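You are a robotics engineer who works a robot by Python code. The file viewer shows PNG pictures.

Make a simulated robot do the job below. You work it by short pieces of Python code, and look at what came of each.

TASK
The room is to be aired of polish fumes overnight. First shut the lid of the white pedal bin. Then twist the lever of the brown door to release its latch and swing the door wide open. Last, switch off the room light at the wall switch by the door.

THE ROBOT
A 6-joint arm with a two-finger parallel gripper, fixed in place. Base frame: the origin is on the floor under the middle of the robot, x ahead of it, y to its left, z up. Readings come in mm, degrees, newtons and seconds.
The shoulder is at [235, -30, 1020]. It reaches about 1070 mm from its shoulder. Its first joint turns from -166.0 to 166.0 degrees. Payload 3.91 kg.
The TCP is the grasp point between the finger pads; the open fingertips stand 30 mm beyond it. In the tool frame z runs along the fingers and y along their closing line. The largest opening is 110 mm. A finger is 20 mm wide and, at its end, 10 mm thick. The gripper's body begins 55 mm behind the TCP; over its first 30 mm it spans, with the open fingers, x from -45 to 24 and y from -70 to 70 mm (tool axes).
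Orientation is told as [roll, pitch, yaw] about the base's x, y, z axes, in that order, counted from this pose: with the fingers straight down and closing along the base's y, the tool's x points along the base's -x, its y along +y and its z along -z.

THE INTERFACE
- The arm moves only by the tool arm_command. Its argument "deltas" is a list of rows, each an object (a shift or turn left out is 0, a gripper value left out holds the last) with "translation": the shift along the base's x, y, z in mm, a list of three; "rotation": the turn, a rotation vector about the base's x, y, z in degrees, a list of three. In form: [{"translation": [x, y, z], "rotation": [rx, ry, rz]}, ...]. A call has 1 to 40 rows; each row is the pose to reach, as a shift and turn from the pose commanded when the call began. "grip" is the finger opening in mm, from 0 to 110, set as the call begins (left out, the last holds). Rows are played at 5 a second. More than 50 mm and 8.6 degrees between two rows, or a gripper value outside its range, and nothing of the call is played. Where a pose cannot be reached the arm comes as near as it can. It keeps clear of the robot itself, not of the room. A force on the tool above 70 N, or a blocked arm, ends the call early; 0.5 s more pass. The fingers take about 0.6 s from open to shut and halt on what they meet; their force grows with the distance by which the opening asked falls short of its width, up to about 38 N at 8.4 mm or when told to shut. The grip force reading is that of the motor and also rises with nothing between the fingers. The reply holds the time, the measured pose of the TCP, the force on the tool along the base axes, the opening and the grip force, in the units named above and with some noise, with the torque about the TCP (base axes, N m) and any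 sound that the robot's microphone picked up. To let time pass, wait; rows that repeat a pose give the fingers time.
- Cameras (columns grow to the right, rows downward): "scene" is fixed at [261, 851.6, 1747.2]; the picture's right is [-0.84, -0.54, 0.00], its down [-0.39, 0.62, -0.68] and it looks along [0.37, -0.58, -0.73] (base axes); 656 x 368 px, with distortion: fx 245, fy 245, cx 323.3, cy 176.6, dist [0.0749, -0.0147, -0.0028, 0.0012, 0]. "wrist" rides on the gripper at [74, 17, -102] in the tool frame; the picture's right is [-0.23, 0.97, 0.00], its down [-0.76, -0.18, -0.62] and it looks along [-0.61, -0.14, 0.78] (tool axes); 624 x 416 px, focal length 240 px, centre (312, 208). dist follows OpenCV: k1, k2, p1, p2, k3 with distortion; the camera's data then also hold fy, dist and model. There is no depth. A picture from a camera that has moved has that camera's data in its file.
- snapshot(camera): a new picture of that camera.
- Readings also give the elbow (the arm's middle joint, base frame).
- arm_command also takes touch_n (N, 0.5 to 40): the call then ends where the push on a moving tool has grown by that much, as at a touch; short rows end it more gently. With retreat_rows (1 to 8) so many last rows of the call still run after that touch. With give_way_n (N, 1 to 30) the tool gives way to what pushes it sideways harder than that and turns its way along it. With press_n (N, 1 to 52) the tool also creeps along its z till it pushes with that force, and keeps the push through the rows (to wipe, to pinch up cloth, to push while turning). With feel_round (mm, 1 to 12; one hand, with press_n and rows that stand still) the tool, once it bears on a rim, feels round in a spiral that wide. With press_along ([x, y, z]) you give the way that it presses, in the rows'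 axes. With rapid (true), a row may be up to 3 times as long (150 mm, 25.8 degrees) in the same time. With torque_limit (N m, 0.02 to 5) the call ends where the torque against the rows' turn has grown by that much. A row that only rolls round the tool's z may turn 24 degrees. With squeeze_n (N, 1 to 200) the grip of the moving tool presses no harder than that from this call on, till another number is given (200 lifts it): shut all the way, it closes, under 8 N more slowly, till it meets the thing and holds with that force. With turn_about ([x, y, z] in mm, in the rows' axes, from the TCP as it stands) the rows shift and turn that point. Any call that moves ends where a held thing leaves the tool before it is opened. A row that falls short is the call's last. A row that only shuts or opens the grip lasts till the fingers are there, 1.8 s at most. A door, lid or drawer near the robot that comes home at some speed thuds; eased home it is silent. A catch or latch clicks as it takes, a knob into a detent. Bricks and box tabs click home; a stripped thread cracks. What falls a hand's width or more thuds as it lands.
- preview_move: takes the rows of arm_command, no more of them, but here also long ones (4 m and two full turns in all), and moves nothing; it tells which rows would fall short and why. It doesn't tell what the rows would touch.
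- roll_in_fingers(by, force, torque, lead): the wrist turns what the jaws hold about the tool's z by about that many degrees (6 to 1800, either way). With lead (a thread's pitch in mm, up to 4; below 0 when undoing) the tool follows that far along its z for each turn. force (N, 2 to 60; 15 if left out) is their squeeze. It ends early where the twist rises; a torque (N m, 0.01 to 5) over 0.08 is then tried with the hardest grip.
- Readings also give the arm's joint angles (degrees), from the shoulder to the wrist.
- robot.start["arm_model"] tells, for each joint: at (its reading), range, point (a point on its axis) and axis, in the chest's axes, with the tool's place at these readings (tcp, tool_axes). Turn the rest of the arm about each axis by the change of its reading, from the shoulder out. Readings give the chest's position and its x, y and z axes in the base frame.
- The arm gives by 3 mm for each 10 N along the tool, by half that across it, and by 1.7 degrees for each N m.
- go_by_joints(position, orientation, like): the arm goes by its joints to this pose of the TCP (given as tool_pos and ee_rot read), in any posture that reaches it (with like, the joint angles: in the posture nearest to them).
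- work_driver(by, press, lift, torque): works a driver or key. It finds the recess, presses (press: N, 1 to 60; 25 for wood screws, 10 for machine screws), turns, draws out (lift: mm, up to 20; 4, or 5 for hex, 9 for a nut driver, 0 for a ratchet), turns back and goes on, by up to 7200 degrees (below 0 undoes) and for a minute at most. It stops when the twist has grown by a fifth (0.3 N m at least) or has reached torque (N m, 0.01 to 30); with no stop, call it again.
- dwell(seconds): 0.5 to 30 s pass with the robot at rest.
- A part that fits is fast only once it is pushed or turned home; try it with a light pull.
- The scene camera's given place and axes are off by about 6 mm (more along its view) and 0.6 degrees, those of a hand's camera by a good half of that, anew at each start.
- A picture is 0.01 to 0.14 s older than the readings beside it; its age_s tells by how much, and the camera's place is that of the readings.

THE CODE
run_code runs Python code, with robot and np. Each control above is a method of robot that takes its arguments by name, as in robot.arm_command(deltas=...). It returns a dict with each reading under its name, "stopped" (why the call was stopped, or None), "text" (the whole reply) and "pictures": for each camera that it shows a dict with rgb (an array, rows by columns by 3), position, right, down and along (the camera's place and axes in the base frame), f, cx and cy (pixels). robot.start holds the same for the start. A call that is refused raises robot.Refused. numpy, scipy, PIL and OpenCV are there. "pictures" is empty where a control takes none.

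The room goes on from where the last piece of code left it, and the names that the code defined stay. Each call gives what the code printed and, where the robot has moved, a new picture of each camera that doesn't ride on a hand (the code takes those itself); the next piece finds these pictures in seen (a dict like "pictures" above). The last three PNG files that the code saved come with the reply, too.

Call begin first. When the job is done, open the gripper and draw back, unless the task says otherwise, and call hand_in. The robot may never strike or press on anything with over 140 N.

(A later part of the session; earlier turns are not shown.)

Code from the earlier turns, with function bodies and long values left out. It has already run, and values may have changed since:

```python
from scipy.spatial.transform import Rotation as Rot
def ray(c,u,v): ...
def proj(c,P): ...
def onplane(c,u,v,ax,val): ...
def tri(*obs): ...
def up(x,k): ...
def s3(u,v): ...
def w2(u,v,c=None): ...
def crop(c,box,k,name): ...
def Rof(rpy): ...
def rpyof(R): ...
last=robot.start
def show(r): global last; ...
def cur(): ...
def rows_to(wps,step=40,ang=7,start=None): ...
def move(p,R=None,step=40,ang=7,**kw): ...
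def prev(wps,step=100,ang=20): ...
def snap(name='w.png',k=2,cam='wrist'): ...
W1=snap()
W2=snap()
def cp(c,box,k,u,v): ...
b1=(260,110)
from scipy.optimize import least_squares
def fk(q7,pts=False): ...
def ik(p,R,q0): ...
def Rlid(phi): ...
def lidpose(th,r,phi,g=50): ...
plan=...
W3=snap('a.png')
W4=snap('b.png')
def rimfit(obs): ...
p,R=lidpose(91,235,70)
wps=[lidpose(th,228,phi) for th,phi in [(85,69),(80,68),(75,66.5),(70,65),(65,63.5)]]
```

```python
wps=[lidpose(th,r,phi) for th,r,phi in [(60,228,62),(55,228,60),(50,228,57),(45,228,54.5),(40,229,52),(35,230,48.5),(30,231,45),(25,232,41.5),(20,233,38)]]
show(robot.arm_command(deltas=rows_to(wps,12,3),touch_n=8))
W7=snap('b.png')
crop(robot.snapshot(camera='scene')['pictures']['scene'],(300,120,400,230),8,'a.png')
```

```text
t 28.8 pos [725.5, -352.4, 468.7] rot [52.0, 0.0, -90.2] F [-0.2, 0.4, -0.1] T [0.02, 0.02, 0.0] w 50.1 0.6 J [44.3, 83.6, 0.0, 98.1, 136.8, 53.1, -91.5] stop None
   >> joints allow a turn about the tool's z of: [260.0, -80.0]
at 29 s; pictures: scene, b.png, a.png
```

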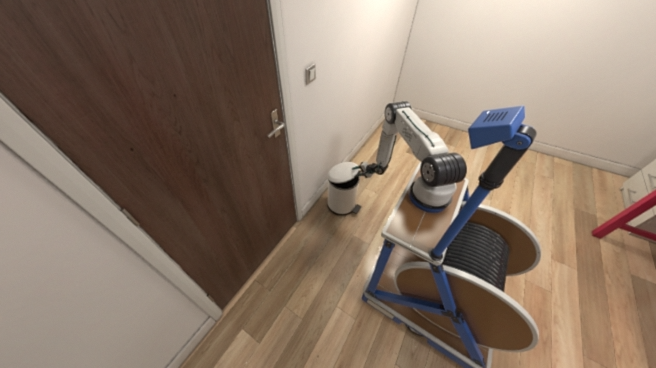

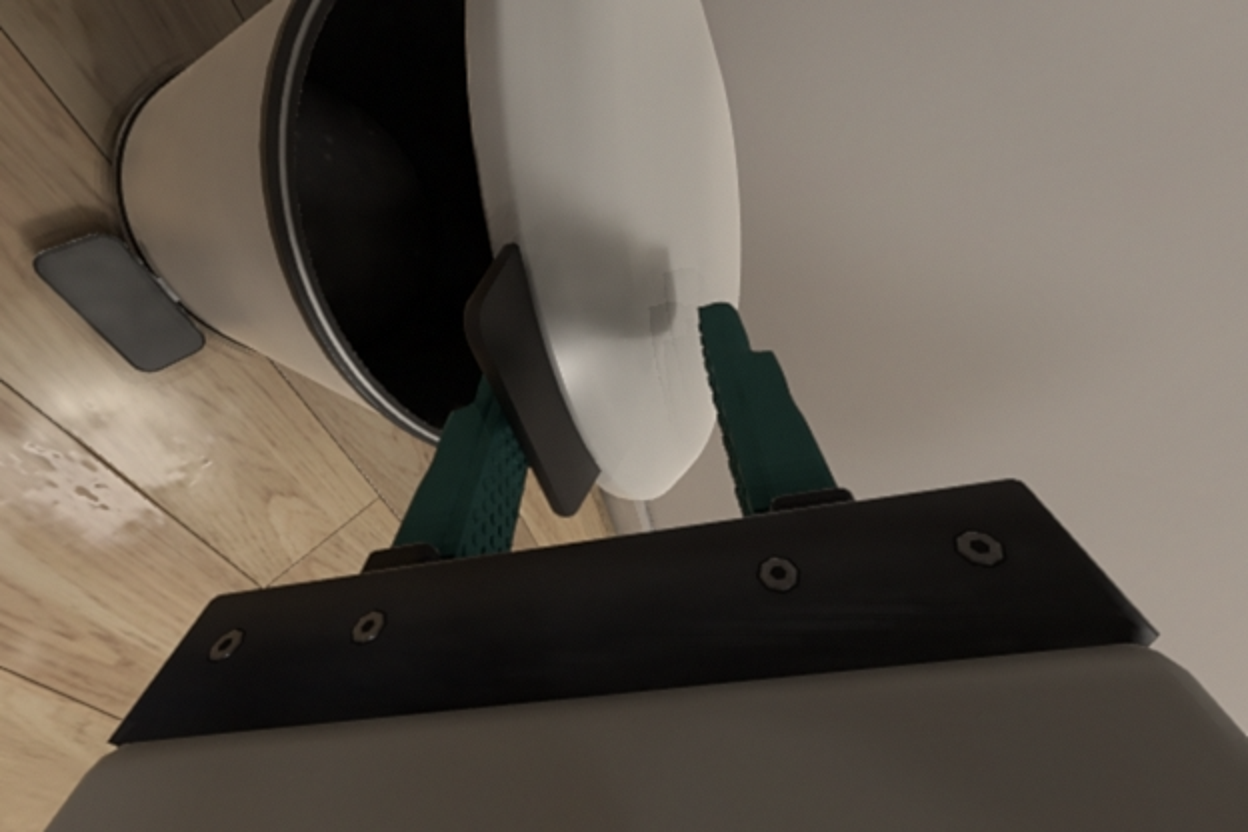

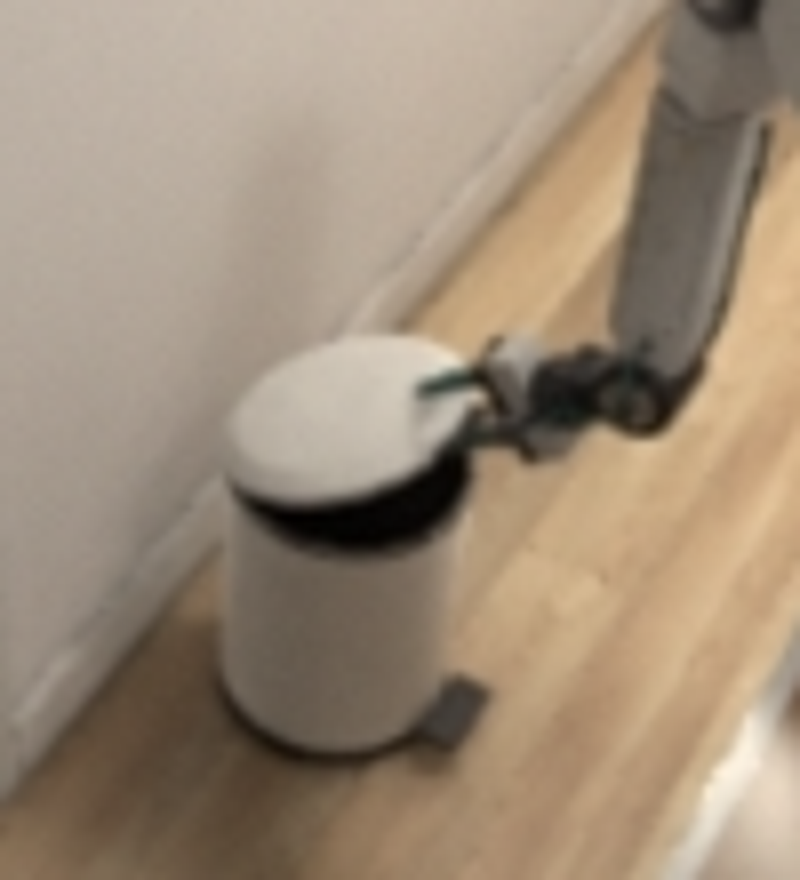

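```python
wps=[lidpose(th,r,phi) for th,r,phi in [(16,238,35),(12,245,33),(8,253,31),(4,258,30)]]
show(robot.arm_command(deltas=rows_to(wps,8,3),touch_n=5))
W8=snap('b.png')
```

```text
t 32.5 pos [679.7, -352.3, 404.1] rot [59.7, -0.3, -90.2] F [0.2, 0.1, -2.1] T [0.0, 0.03, 0.0] w 50.0 0.9 J [50.1, 95.2, 0.0, 91.2, 132.8, 64.1, -95.8] stop None
   >> joints allow a turn about the tool's z of: [260.0, -70.0]
at 32 s; pictures: scene, b.png
```

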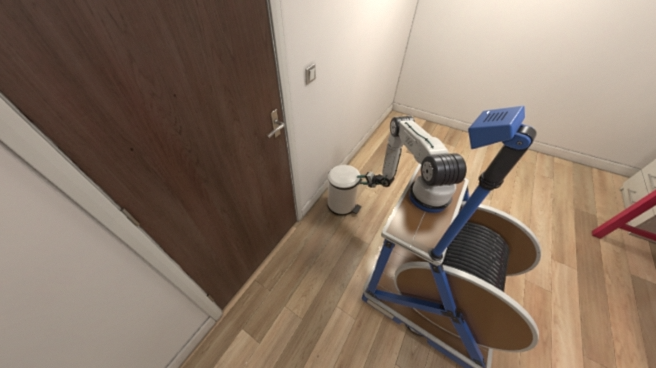

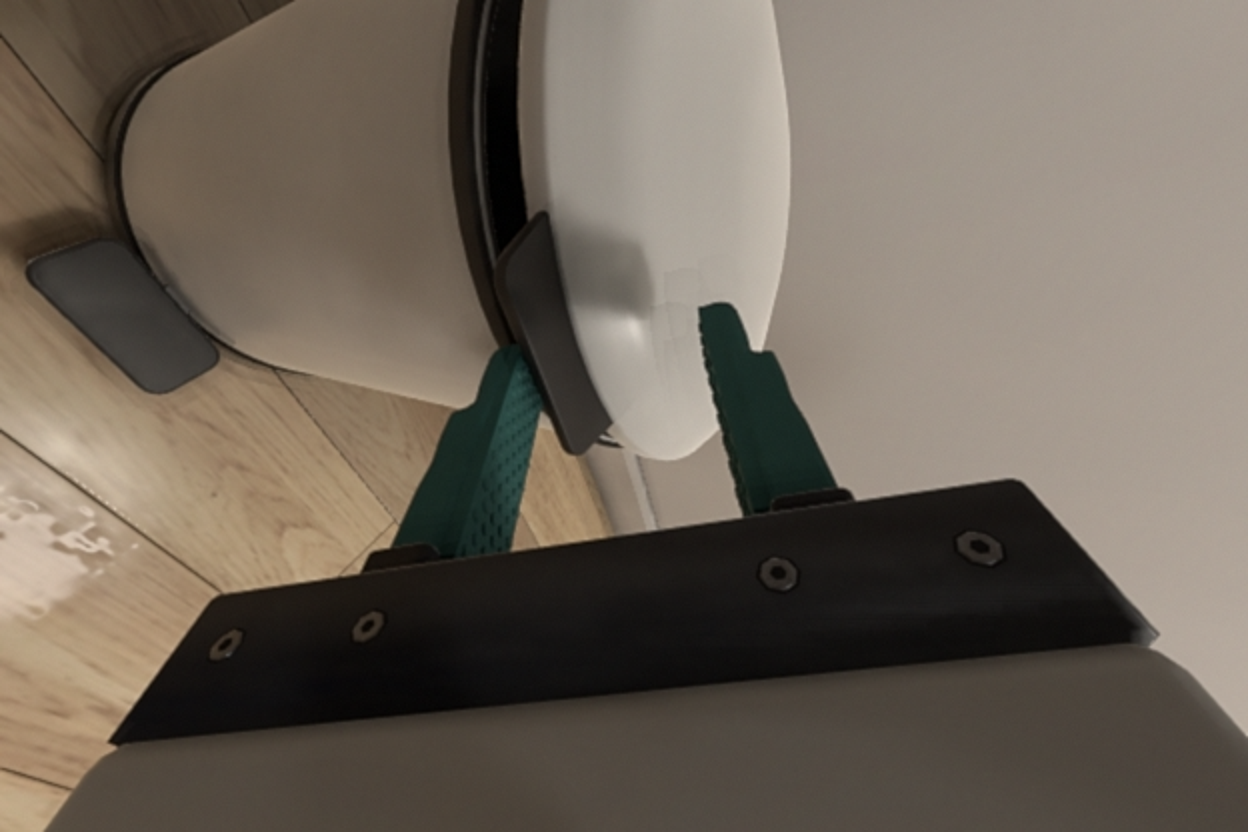

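```python
wps=[lidpose(th,r,phi) for th,r,phi in [(1,261,30),(-2,262,30)]]
show(robot.arm_command(deltas=rows_to(wps,3,3),touch_n=6))
W9=snap('a.png')
p,R=cur()
move(p+[-50,0,0],R,step=5,touch_n=6)
W10=snap('b.png')
```

```text
t 34.9 pos [678.3, -353.6, 379.5] rot [60.4, 0.1, -90.2] F [-0.3, -0.7, -0.1] T [0.01, 0.01, 0.03] w 50.0 0.1 J [50.6, 98.8, 0.0, 86.9, 131.8, 63.9, -94.9] stop None
   >> joints allow a turn about the tool's z of: [260.0, -70.0]
t 37.2 pos [629.6, -353.9, 379.9] rot [60.4, 0.1, -90.2] F [0.0, 0.2, 0.1] T [0.0, -0.01, 0.0] w 50.0 0.1 J [56.1, 99.0, 0.0, 90.5, 128.0, 65.9, -98.7] stop None
   >> joints allow a turn about the tool's z of: [270.0, -70.0]
at 37 s; pictures: scene, a.png, b.png
```

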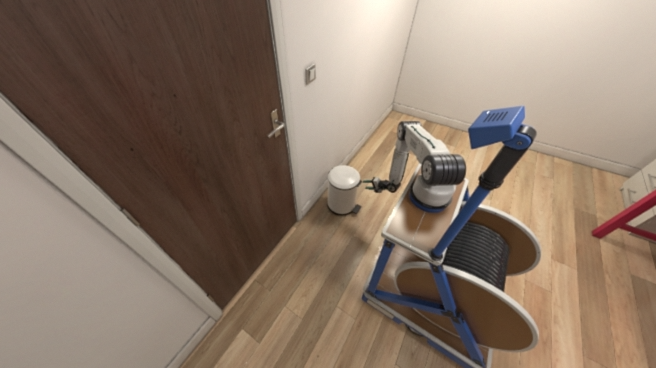

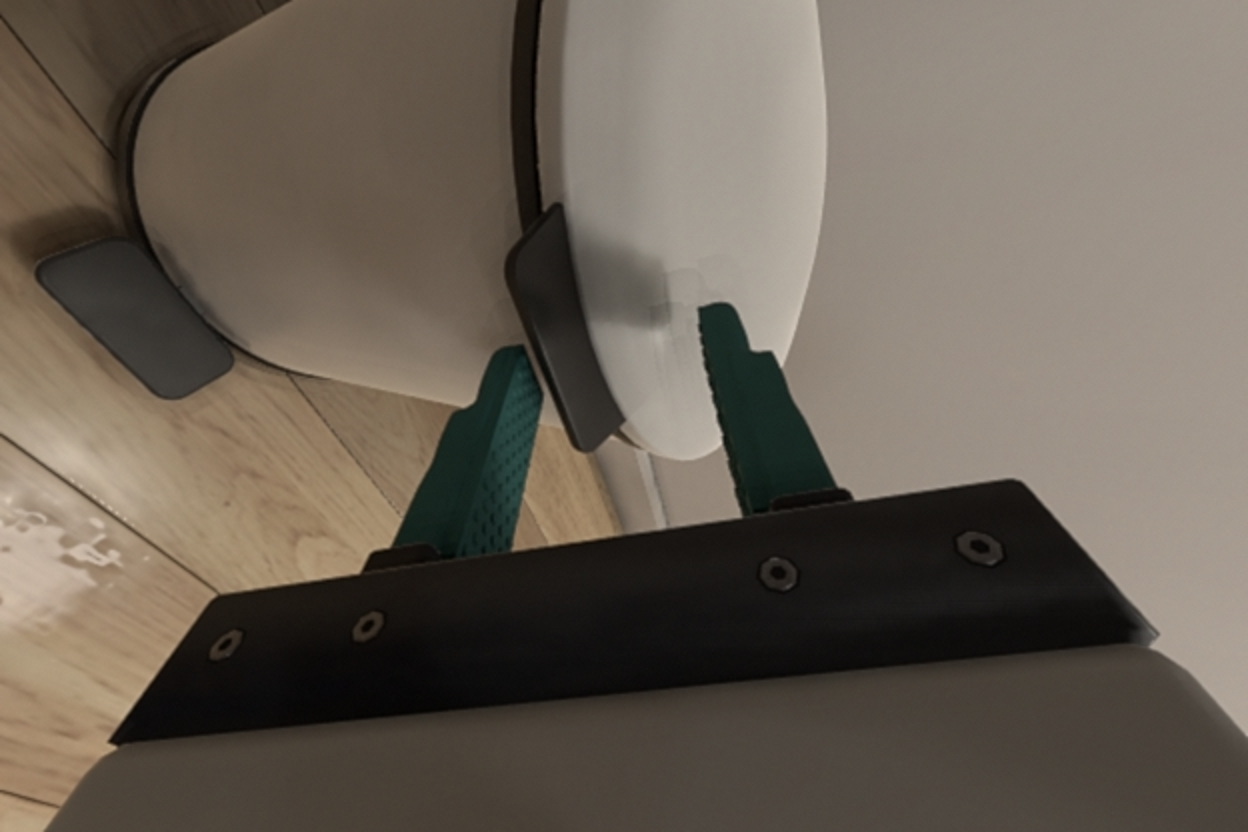

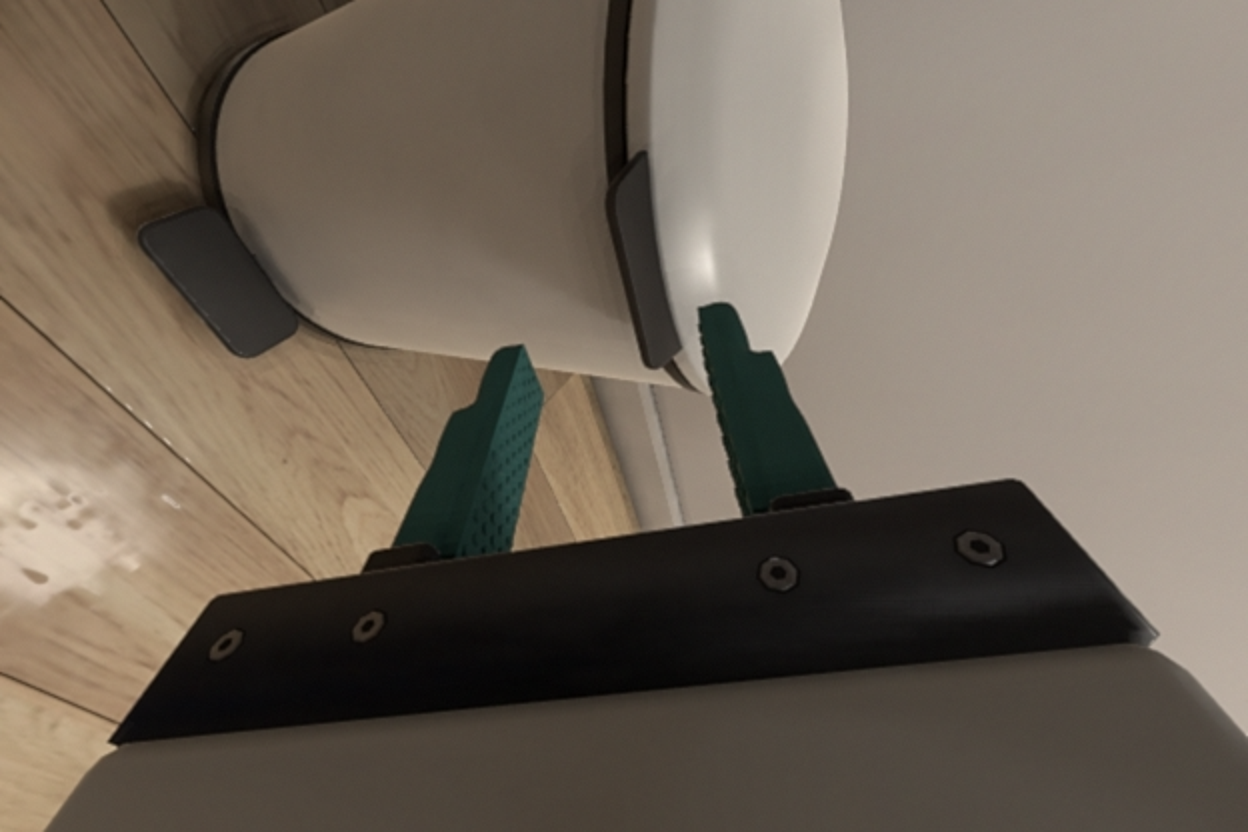

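```python
print('lever root',onplane(*s3(831,366),0,1040),'knee',onplane(*s3(850,375),0,985),'tip',onplane(*s3(807,408),0,985),'switch',onplane(*s3(934,222),0,1040))
wps=[((630,-355,480),Rlid(40)),((720,-355,640),Rlid(70)),((720,-330,850),Rlid(80))]
q=last['joint angles']
for p,R in wps:
    q,e=ik(np.array(p),R,q); print(p,q,round(e,1))
prev(wps)
show(robot.arm_command(deltas=rows_to(wps,25,4)))
```

```text
lever root [1040.    72.5 1011.3] knee [ 985.    87.3 1022.7] tip [ 985.   195.2 1024. ] switch [1040.  -249.6 1134.4]
(630, -355, 480) [ 53.8  81.5   0.  107.8 131.7  55.9 -99. ] 0.0
(720, -355, 640) [ 38.1  54.4   0.  110.3  93.3  12.2 -39.7] 0.0
(720, -330, 850) [ 33.7  29.9   0.  113.4  11.5  28.8  46.5] 0.0
every row is in reach
t 42.8 pos [718.7, -329.0, 850.7] rot [10.2, 0.0, -90.0] F [-0.1, -0.1, 1.1] T [-0.02, 0.04, -0.01] w 50.0 0.1 J [33.8, 29.6, 0.0, 113.7, 11.8, 28.8, 46.2] stop None
   >> joints allow a turn about the tool's z of: [120.0, -220.0]
at 43 s; pictures: scene
```

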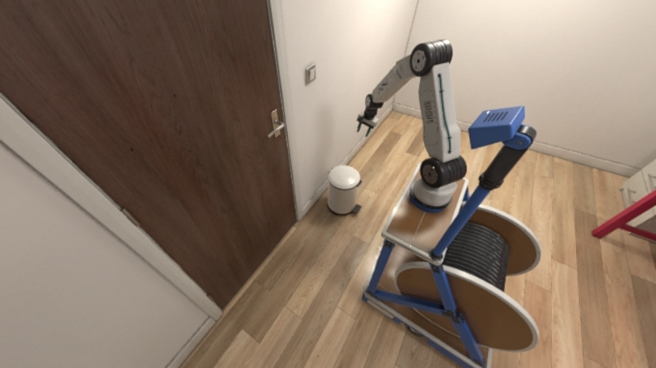

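```python
move((760,-280,1150),Rof([0,-40,0]),step=30,ang=5,grip=110)
V1=snap('a.png')
move((800,20,1080),Rof([0,-40,0]),step=30,ang=5)
V2=snap('b.png')
move((820,260,1060),Rof([0,-40,0]),step=30,ang=5)
V3=snap('c.png')
```

```text
t 47.7 pos [760.4, -280.7, 1148.4] rot [-0.7, -39.7, 0.3] F [0.1, 0.7, 0.1] T [-0.01, 0.01, 0.0] w 110.0 0.0 J [32.3, 2.2, 0.0, 112.5, 35.2, 35.3, -56.0] stop None
   >> joints allow a turn about the tool's z of: [230.0, -110.0]
t 50.4 pos [801.4, 20.2, 1079.5] rot [0.0, -40.3, -0.1] F [0.3, -0.3, 0.0] T [-0.05, 0.02, -0.04] w 110.0 0.1 J [-6.6, 2.3, 0.0, 122.4, -15.7, 15.7, 20.3] stop None
   >> joints allow a turn about the tool's z of: [150.0, -190.0]
t 52.6 pos [817.7, 259.1, 1061.7] rot [0.5, -39.9, -0.3] F [-0.4, 0.5, -0.5] T [0.02, 0.01, -0.03] w 110.0 0.0 J [-32.6, 15.4, 0.0, 108.3, -45.4, 28.7, 68.0] stop None
   >> joints allow a turn about the tool's z of: [100.0, -240.0]
at 53 s; pictures: scene, a.png, b.png, c.png
```

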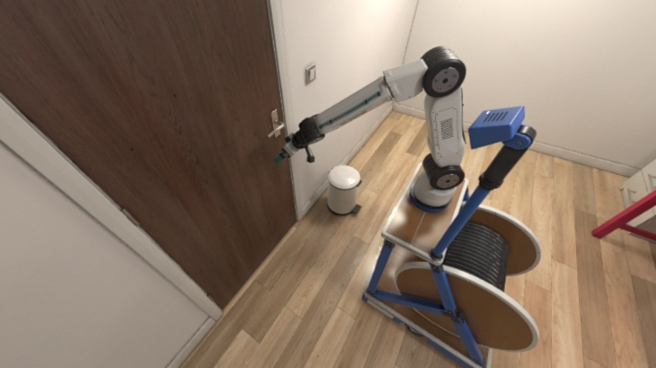

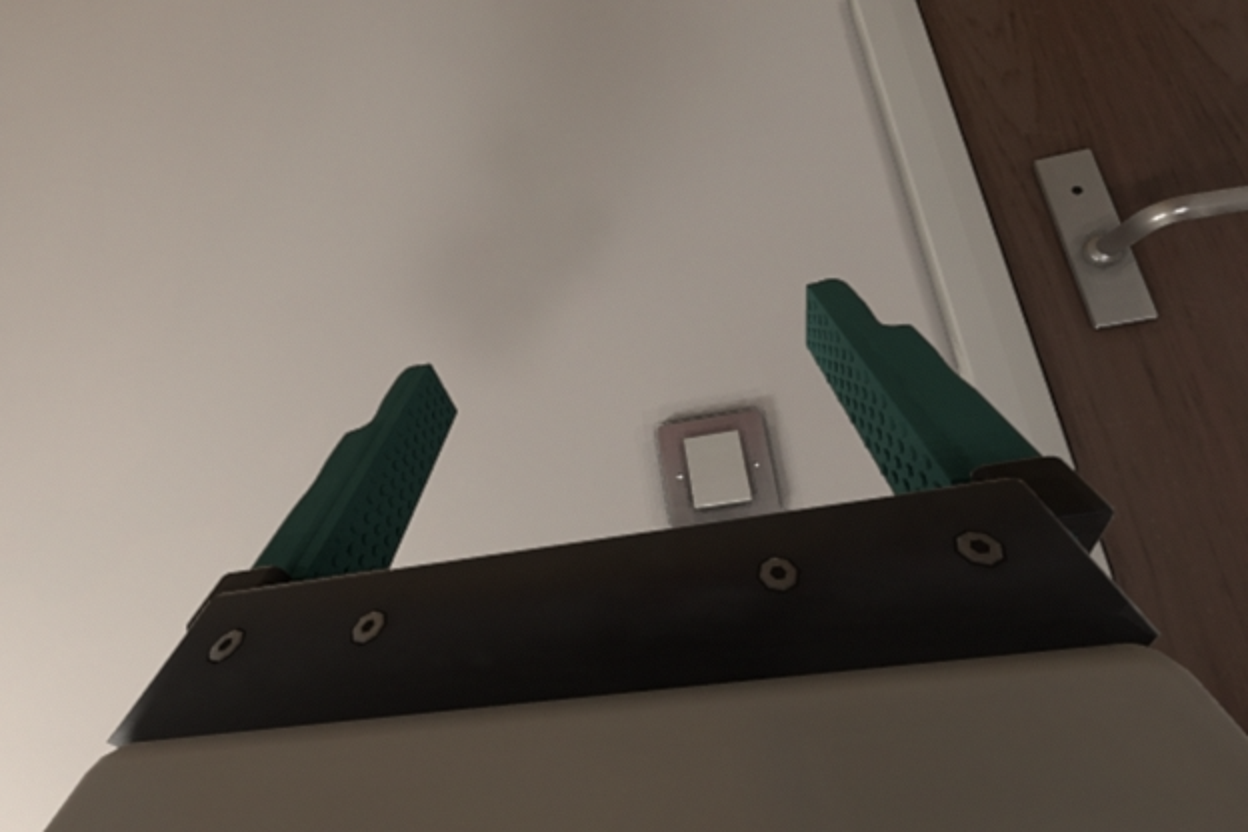

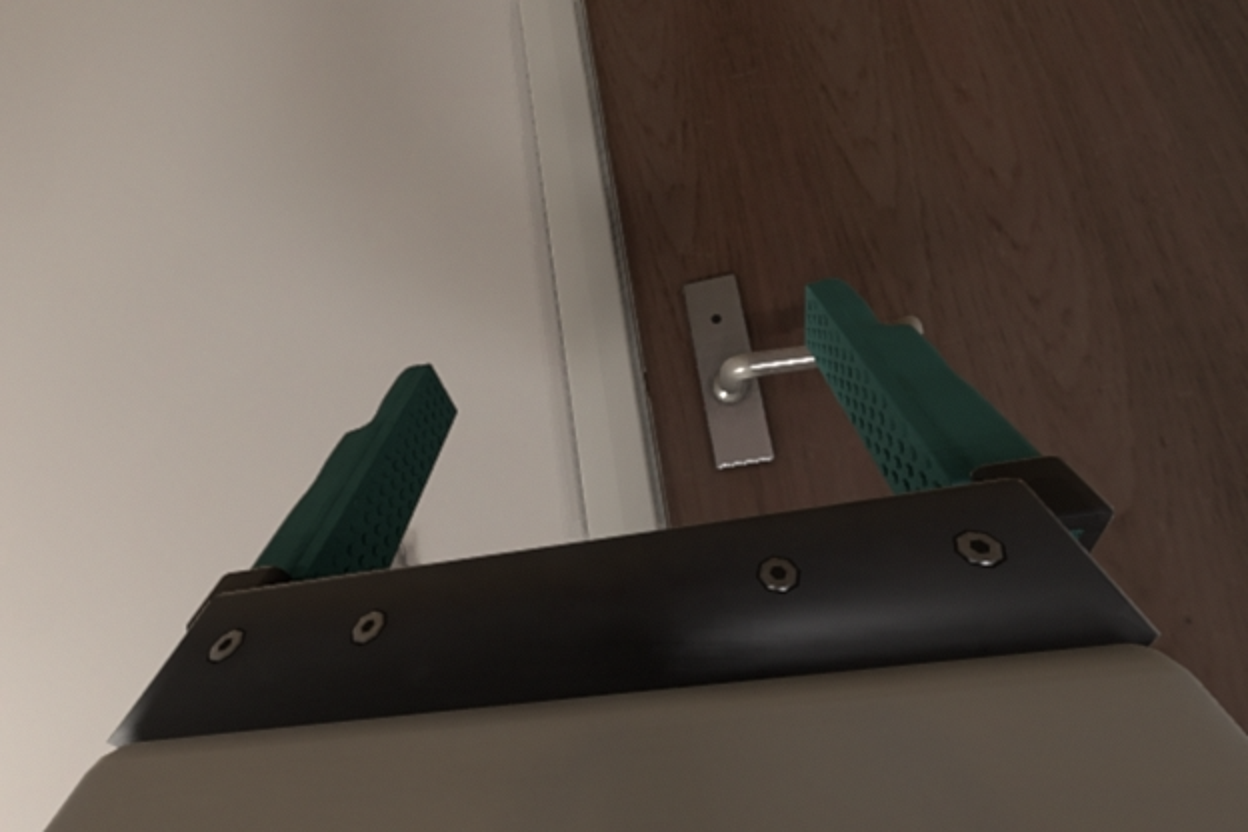

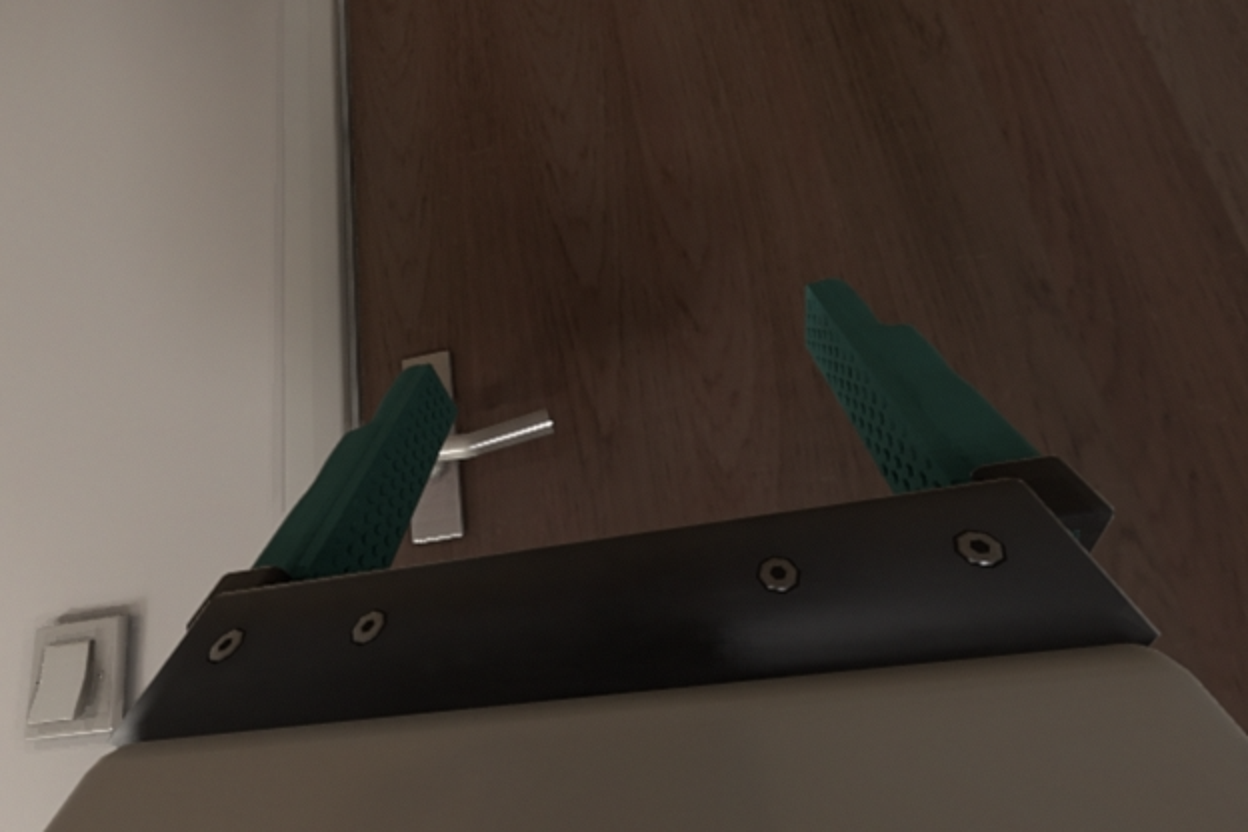

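```python
print('plate bot -y',tri(w2(1034,161,V1),w2(685,285,V2),w2(402,359,V3)))
print('plate bot +y',tri(w2(1089,149,V1),w2(734,274,V2),w2(448,350,V3)))
print('plate top -y',tri(w2(1095,329,V1),w2(718,469,V2),w2(413,544,V3)))
print('plate top +y',tri(w2(1157,318,V1),w2(774,460,V2),w2(463,537,V3)))
print('root',tri(w2(1101,250,V1),w2(729,388,V2)))
print('tip',tri(w2(919,326,V2),w2(549,421,V3),s3(807,408)))
print('rocker bot -y',tri(w2(684,437,V1),w2(46,645,V3)))
print('rocker bot +y',tri(w2(738,430,V1),w2(89,640,V3)))
print('rocker top -y',tri(w2(696,508,V1),w2(27,723,V3)))
print('rocker top +y',tri(w2(752,499,V1),w2(73,718,V3)))
move((900,140,1160),Rof([0,-20,0]),step=30,ang=5)
V4=snap('a.png')
crop(V3,(0,280,100,390),8,'b.png')
```

```text
plate bot -y (array([1043.2,   47.9,  934.5]), array([1.7, 1.6, 3. ]))
plate bot +y (array([1043.7,   88.5,  934.6]), array([1.7, 0.7, 2.3]))
plate top -y (array([1044.2,   46.8, 1085.2]), array([1. , 1.1, 1.8]))
plate top +y (array([1044. ,   88.3, 1085.5]), array([0.7, 0.7, 1.3]))
root (array([1040.3,   66.6, 1026.6]), array([0.8, 0.8]))
tip (array([ 992.1,  185.6, 1019.5]), array([1.9, 3.2, 4.1]))
rocker bot -y (array([1028.1, -275.4, 1118.2]), array([0.9, 0.9]))
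rocker bot +y (array([1028. , -231.9, 1119.4]), array([1.2, 1.2]))
rocker top -y (array([1021.2, -275.2, 1174.7]), array([2., 2.]))
rocker top +y (array([1021.8, -232. , 1174.6]), array([1.4, 1.4]))
t 54.2 pos [899.8, 141.6, 1160.3] rot [-0.1, -19.7, 0.3] F [-0.6, -0.2, -0.2] T [0.0, 0.02, 0.02] w 110.0 0.1 J [-16.0, 20.9, 0.0, 81.8, -6.2, 58.5, 18.1] stop None
   >> joints allow a turn about the tool's z of: [150.0, -190.0]
at 54 s; pictures: scene, a.png, b.png
```

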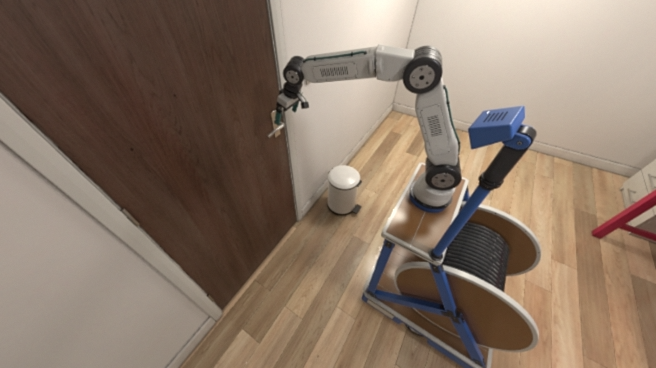

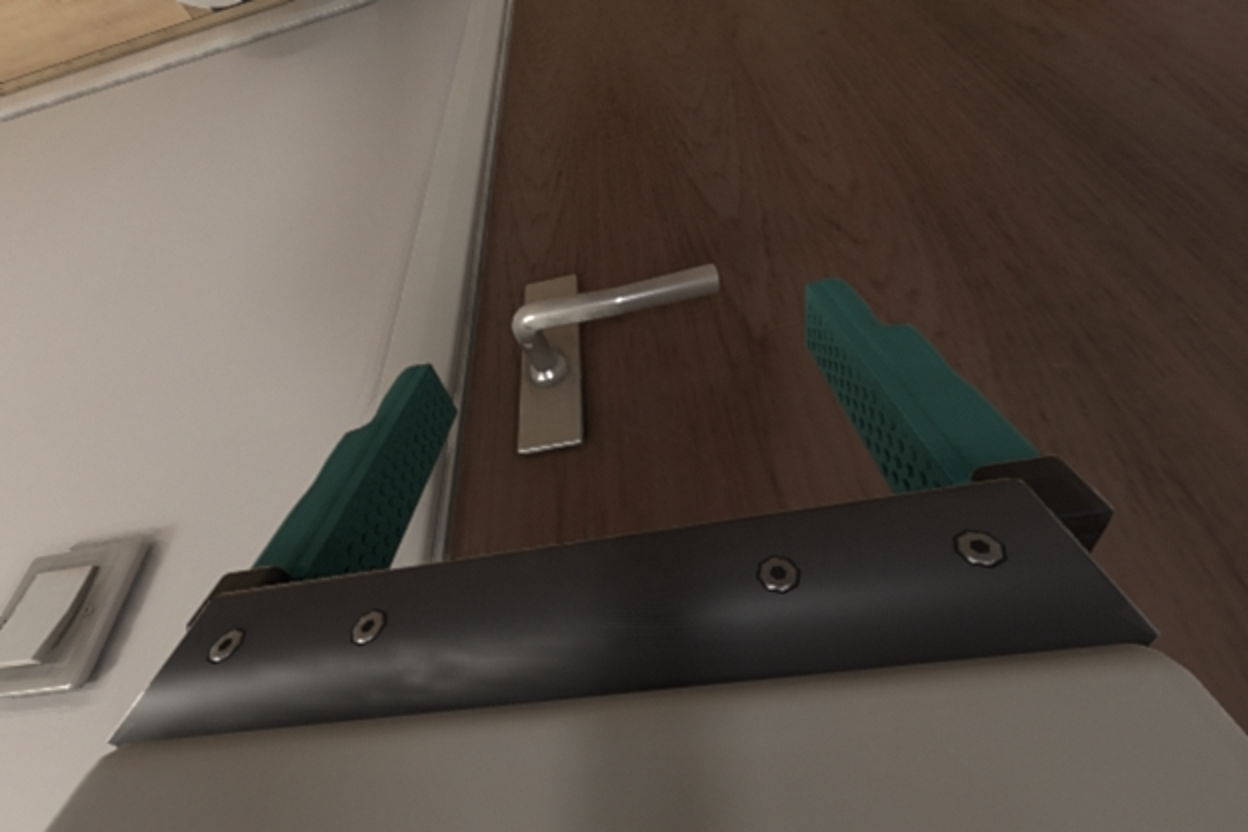

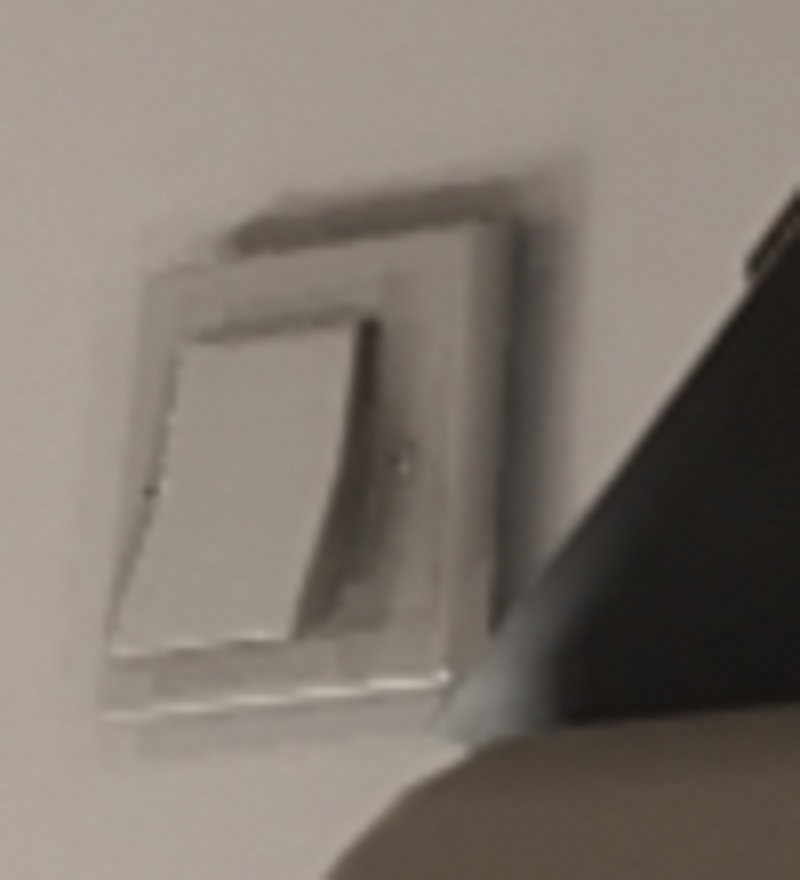

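```python
print('tip',tri(w2(919,326,V2),w2(549,421,V3),w2(716,278,V4)))
print('root',tri(w2(1101,250,V1),w2(729,388,V2),w2(547,369,V4)))
# bar as a line along y: fit x,z
def barfit(obs):
    def f(x):
        out=[]
        for c,u,v in obs:
            o,d=ray(c,u,v); n=np.cross(d,[0,1,0]); n/=np.linalg.norm(n); out.append((np.array([x[0],0,x[1]])-o)@n)
        return out
    s=least_squares(f,[990,1025]); return s.x,s.fun
print(barfit([w2(1230,201,V1),w2(790,359,V2),w2(505,435,V3),w2(620,299,V4),w2(690,283,V4)]))
print('hinges',onplane(*s3(392,652),0,1040),onplane(*s3(630,893),0,1040))
HD=np.array([1042,805,0.]); PIV=np.array([990,67.5,1024.]); RG=85
def Rz(a): return Rot.from_euler('z',a,degrees=True).as_matrix()
def Rx(a): return Rot.from_euler('x',a,degrees=True).as_matrix()
def doorpose(al,lev,back=0,RG=RG):
    p=PIV+Rx(-lev)@np.array([-back,RG,0]); R=Rx(-lev)@Rlid(0)
    return HD+Rz(-al)@(p-HD),Rz(-al)@R
for q in ([-16,20,0,110,0,-40,90],[-16,20,0,110,150,40,-60],[-16,20,0,110,-150,40,-60]):
    print()
    for a in [(0,0,100),(0,0,0),(0,20,0),(0,45,0),(8,45,0),(10,0,0),(20,0,0),(30,0,0),(40,0,0),(40,0,60)]:
        p,R=doorpose(*a); q,e=ik(p,R,q); print(a,p,q,round(e,1))
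```

```text
tip (array([ 993.7,  184.2, 1021.4]), array([1.7, 2.6, 2.5]))
root (array([1041.1,   67. , 1026.4]), array([0.9, 0.8, 0.2]))
(array([ 993.5, 1025.6]), array([-1.6, -0.8,  1.9,  0. ,  0.6]))
hinges [1040.   793.5 1054.4] [1040.   799.6  272.4]

(0, 0, 100) [ 890.   152.5 1024. ] [-22.1  28.3   0.  122.6  24.9 -63.1  78.2] 0.0
(0, 0, 0) [ 990.   152.5 1024. ] [-18.4  36.3   0.  106.7  22.6 -55.1  76.6] 0.0
(0, 20, 0) [990.  147.4 994.9] [-17.9  39.    0.  106.9  21.3 -57.8  58.3] 0.0
(0, 45, 0) [990.  127.6 963.9] [-16.   41.8   0.  107.5  18.4 -60.7  35.7] 0.0
(8, 45, 0) [896.2 141.4 963.9] [-23.6  36.5   0.  119.7  33.9 -70.   32.1] 0.0
(10, 0, 0) [ 877.5  171.4 1024. ] [-28.3  29.5   0.  120.2  42.4 -66.6  70.1] 0.0
(20, 0, 0) [ 770.   209.6 1024. ] [-42.1  26.3   0.  126.4  64.8 -77.6  65.5] 0.0
(30, 0, 0) [ 670.7  265.9 1024. ] [-57.   27.4   0.  124.3  87.4 -88.6  61.7] 0.0
(40, 0, 0) [ 582.7  338.6 1024. ] [ -69.1   32.4    0.   114.4  106.2 -100.3   58.2] 0.0
(40, 0, 60) [ 536.8  377.1 1024. ] [ -75.    34.3    0.   110.5  110.8 -104.    57.5] 0.0

(0, 0, 100) [ 890.   152.5 1024. ] [ -9.6  25.9   0.  123.5 164.   56.8 -81.2] 84.4
(0, 0, 0) [ 990.   152.5 1024. ] [ -9.1  34.3   0.  107.1 164.   48.5 -79.3] 77.0
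(0, 20, 0) [990.  147.4 994.9] [  -8.5   37.3    0.   107.3  164.    52.  -100.1] 77.1
(0, 45, 0) [990.  127.6 963.9] [  -7.    40.4    0.   107.8  164.    56.1 -126.1] 73.6
(8, 45, 0) [896.2 141.4 963.9] [  -7.7   33.3    0.   122.8  164.    63.2 -127.6] 109.8
(10, 0, 0) [ 877.5  171.4 1024. ] [-10.6  24.2   0.  124.4 164.   53.8 -80. ] 123.5
(20, 0, 0) [ 770.   209.6 1024. ] [-14.1  14.6   0.  138.  164.   55.1 -79. ] 176.4
(30, 0, 0) [ 670.7  265.9 1024. ] [-21.3   2.6   0.  145.3 164.   40.7 -70.3] 237.1
(40, 0, 0) [ 582.7  338.6 1024. ] [ -69.1   32.4    0.   114.4  106.2 -100.3   58.2] 0.0
(40, 0, 60) [ 536.8  377.1 1024. ] [ -75.    34.3    0.   110.5  110.8 -104.    57.5] 0.0

(0, 0, 100) [ 890.   152.5 1024. ] [ -22.1   28.3    0.   122.6 -155.1   63.2 -101.8] 0.0
(0, 0, 0) [ 990.   152.5 1024. ] [ -18.3   36.3    0.   106.7 -157.4   55.2 -103.3] 0.0
(0, 20, 0) [990.  147.4 994.9] [ -17.9   39.     0.   106.9 -158.7   57.8 -121.7] 0.0
(0, 45, 0) [990.  127.6 963.9] [ -16.    41.8    0.   107.5 -161.6   60.7 -144.2] 0.0
(8, 45, 0) [896.2 141.4 963.9] [ -23.6   36.5    0.   119.7 -146.1   70.  -147.9] 0.0
(10, 0, 0) [ 877.5  171.4 1024. ] [ -28.3   29.5    0.   120.2 -137.6   66.6 -109.9] 0.0
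(20, 0, 0) [ 770.   209.6 1024. ] [ -42.1   26.3    0.   126.4 -115.2   77.6 -114.5] 0.0
(30, 0, 0) [ 670.7  265.9 1024. ] [ -57.    27.4    0.   124.3  -92.6   88.6 -118.3] 0.0
(40, 0, 0) [ 582.7  338.6 1024. ] [ -69.1   32.4    0.   114.4  -73.8  100.3 -121.7] 0.0
(40, 0, 60) [ 536.8  377.1 1024. ] [ -75.    34.3    0.   110.5  -69.2  104.1 -122.5] 0.0
at 54 s; pictures: none, as the robot has not moved
```

```python
PIV=np.array([993,67.5,1025.5]); HD=np.array([1042,800,0.])
move((760,150,1130),Rof([0,-20,0]),step=30,grip=60)
qa=np.array(last['joint angles']); pt=np.array([830,152.5,1025.5]); qb,e=ik(pt,Rlid(0),[-22,28,0,122,25,-63,78]); print(qb,e)
for s_ in np.linspace(0,1,6): print(fk(qa+(qb-qa)*s_)[0])
print(rpyof(Rlid(0)))
show(robot.go_by_joints(position=pt.tolist(),orientation=rpyof(Rlid(0)).tolist(),like=qb.tolist()))
V5=snap('a.png')
```

```text
t 55.7 pos [761.9, 152.1, 1129.7] rot [-0.2, -20.1, 0.0] F [-0.4, 0.6, -0.3] T [0.0, -0.01, 0.01] w 59.6 0.1 J [-21.8, 4.7, 0.0, 107.3, -9.9, 49.7, 27.1] stop None
   >> joints allow a turn about the tool's z of: [140.0, -200.0]
[-25.1  23.7   0.  131.2  27.3 -67.4  78.8] 1.8074538171500842e-12
[ 761.   151.5 1130.2]
[ 798.1  198.6 1084.7]
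[ 826.8  223.5 1054.9]
[ 845.1  221.7 1036.7]
[ 848.1  195.2 1027.1]
[ 830.   152.5 1025.5]
[ 90.   0. -90.]
t 58.8 pos [830.8, 152.2, 1025.7] rot [90.1, 0.0, -90.0] F [0.6, 0.4, 0.7] T [-0.02, 0.02, 0.01] w 59.6 0.1 J [-25.0, 23.7, 0.0, 131.2, 27.2, -67.4, 78.8] stop None
at 59 s; pictures: scene, a.png
```

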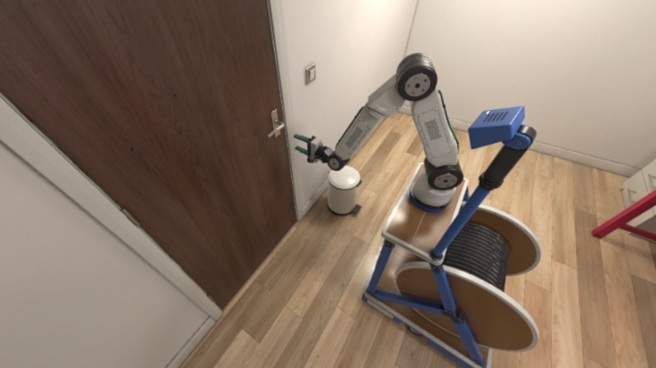

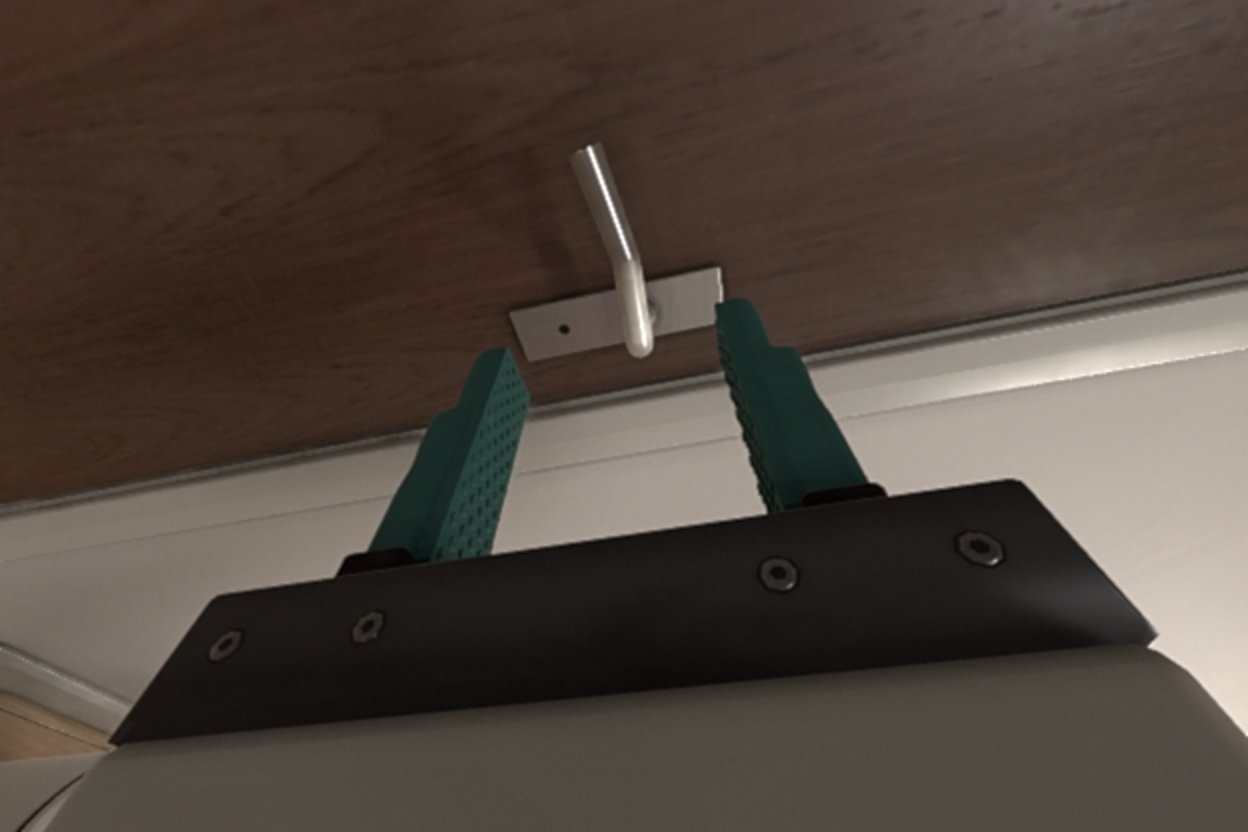

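```python
print([ (onplane(*w2(u,v,V5),0,993)) for u,v in [(587,150),(600,190),(615,228),(628,265),(640,343)]])
move((930,152.5,1024),Rlid(0),step=25)
V6=snap('a.png')
move((995,152.5,1024),Rlid(0),step=10,touch_n=5)
V7=snap('b.png')
```

```text
[array([ 993. ,  186.6, 1014.5]), array([ 993. ,  167.5, 1016. ]), array([ 993. ,  147.3, 1019. ]), array([ 993. ,  125.9, 1021.2]), array([ 993. ,   75.3, 1017.3])]
t 60.1 pos [928.8, 152.3, 1025.1] rot [90.1, 0.0, -90.0] F [0.0, 0.3, -0.7] T [-0.01, -0.01, -0.01] w 59.6 0.1 J [-20.4, 31.1, 0.0, 116.7, 23.7, -60.1, 77.6] stop None
   >> joints allow a turn about the tool's z of: [90.0, -250.0]
t 63.1 pos [995.4, 153.8, 1022.1] rot [90.1, 0.0, -90.0] F [-0.5, -0.1, -0.6] T [0.02, 0.02, -0.04] w 59.6 0.0 J [-18.3, 36.9, 0.0, 105.7, 22.5, -54.8, 76.5] stop None
   >> joints allow a turn about the tool's z of: [90.0, -250.0]
at 63 s; pictures: scene, a.png, b.png
```

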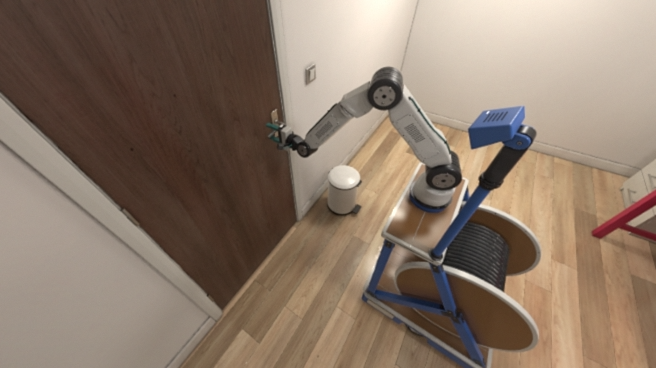

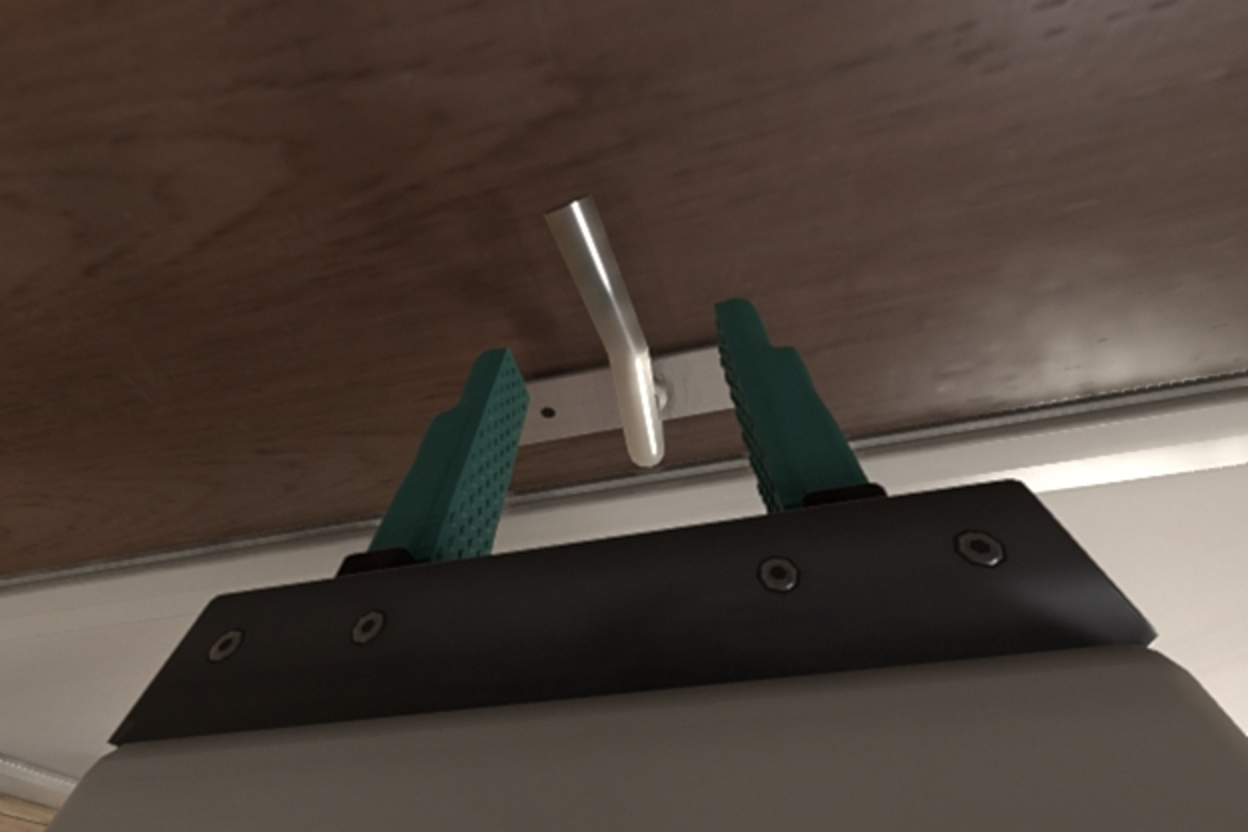

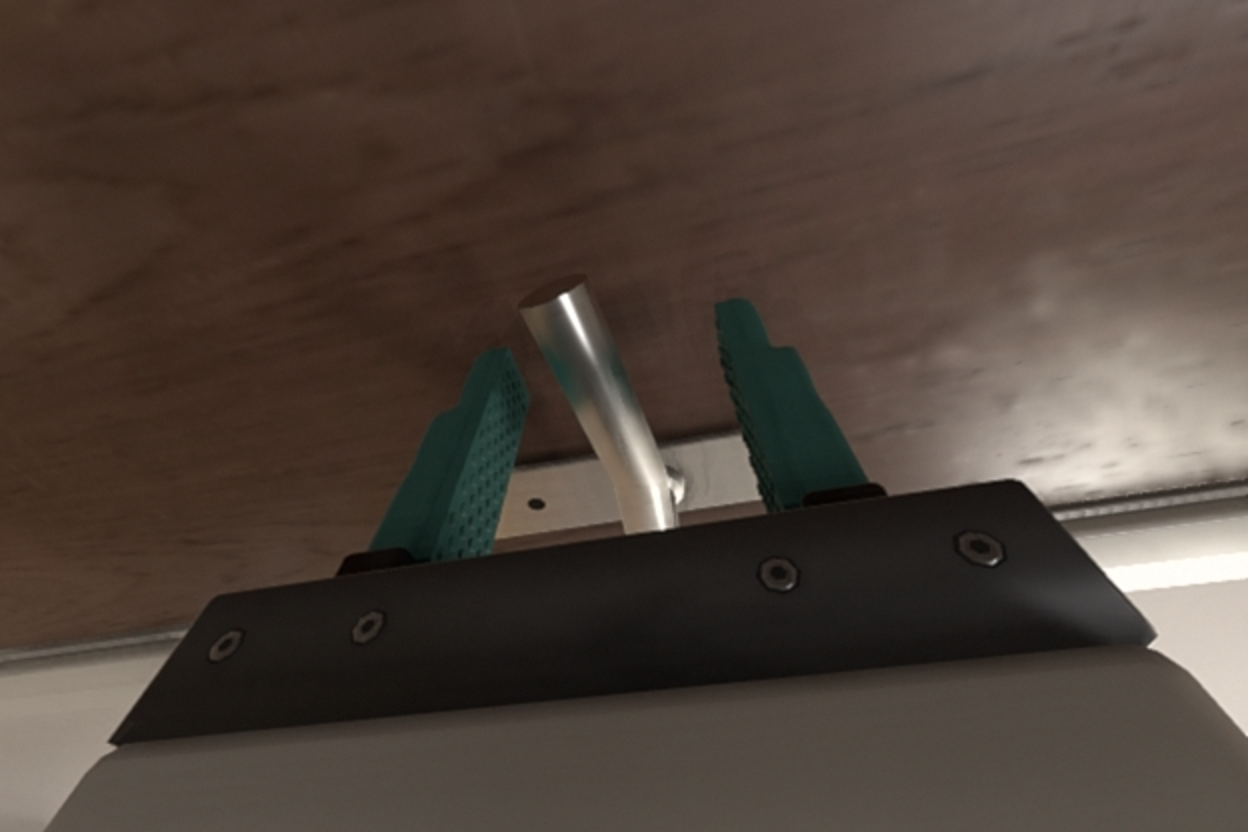

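```python
print('tip',tri(w2(553,293,V7),w2(569,205,V6),w2(586,148,V5)))
print([ (onplane(*w2(u,v,V7),0,993)) for u,v in [(553,293),(580,350),(605,400),(640,480)]])
print('root',onplane(*w2(655,488,V7),0,1041), 'key',tri(w2(536,504,V7),w2(547,412,V6),w2(564,329,V5),w2(716,318,V2),w2(1077,190,V1)))
move((997,152.5,1021),Rx(-5)@Rlid(0),step=5,ang=3)
show(robot.arm_command(deltas=[{}]*5,grip=0))
V8=snap('b.png')
```

```text
tip (array([ 991.9,  187.4, 1014.4]), array([0.2, 0.4, 0.3]))
[array([ 993. ,  187.1, 1014.2]), array([ 993. ,  171.8, 1015.9]), array([ 993.,  156., 1018.]), array([ 993. ,  125. , 1020.6])]
root [1041.    69.4 1016.9] key (array([1044.7,   69.9,  963.5]), array([3.5, 3.6, 3.1, 4.9, 5.6]))
t 64.1 pos [997.2, 152.9, 1021.0] rot [89.8, -5.3, -90.1] F [-0.1, -0.3, 0.1] T [-0.01, -0.01, 0.0] w 59.6 0.0 J [-18.1, 37.0, 0.0, 105.6, 22.4, -54.6, 71.4] stop None
   >> joints allow a turn about the tool's z of: [100.0, -240.0]
t 66.0 pos [997.5, 152.9, 1021.5] rot [89.7, -5.9, -90.0] F [0.4, 0.0, 2.2] T [-0.51, 0.05, 0.01] w 16.2 38.1 J [-18.1, 37.0, 0.0, 105.6, 22.5, -54.4, 70.5] stop None
   >> mean force: [0.08, -0.02, 0.92]
   >> joints allow a turn about the tool's z of: [100.0, -240.0]
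at 66 s; pictures: scene, b.png
```

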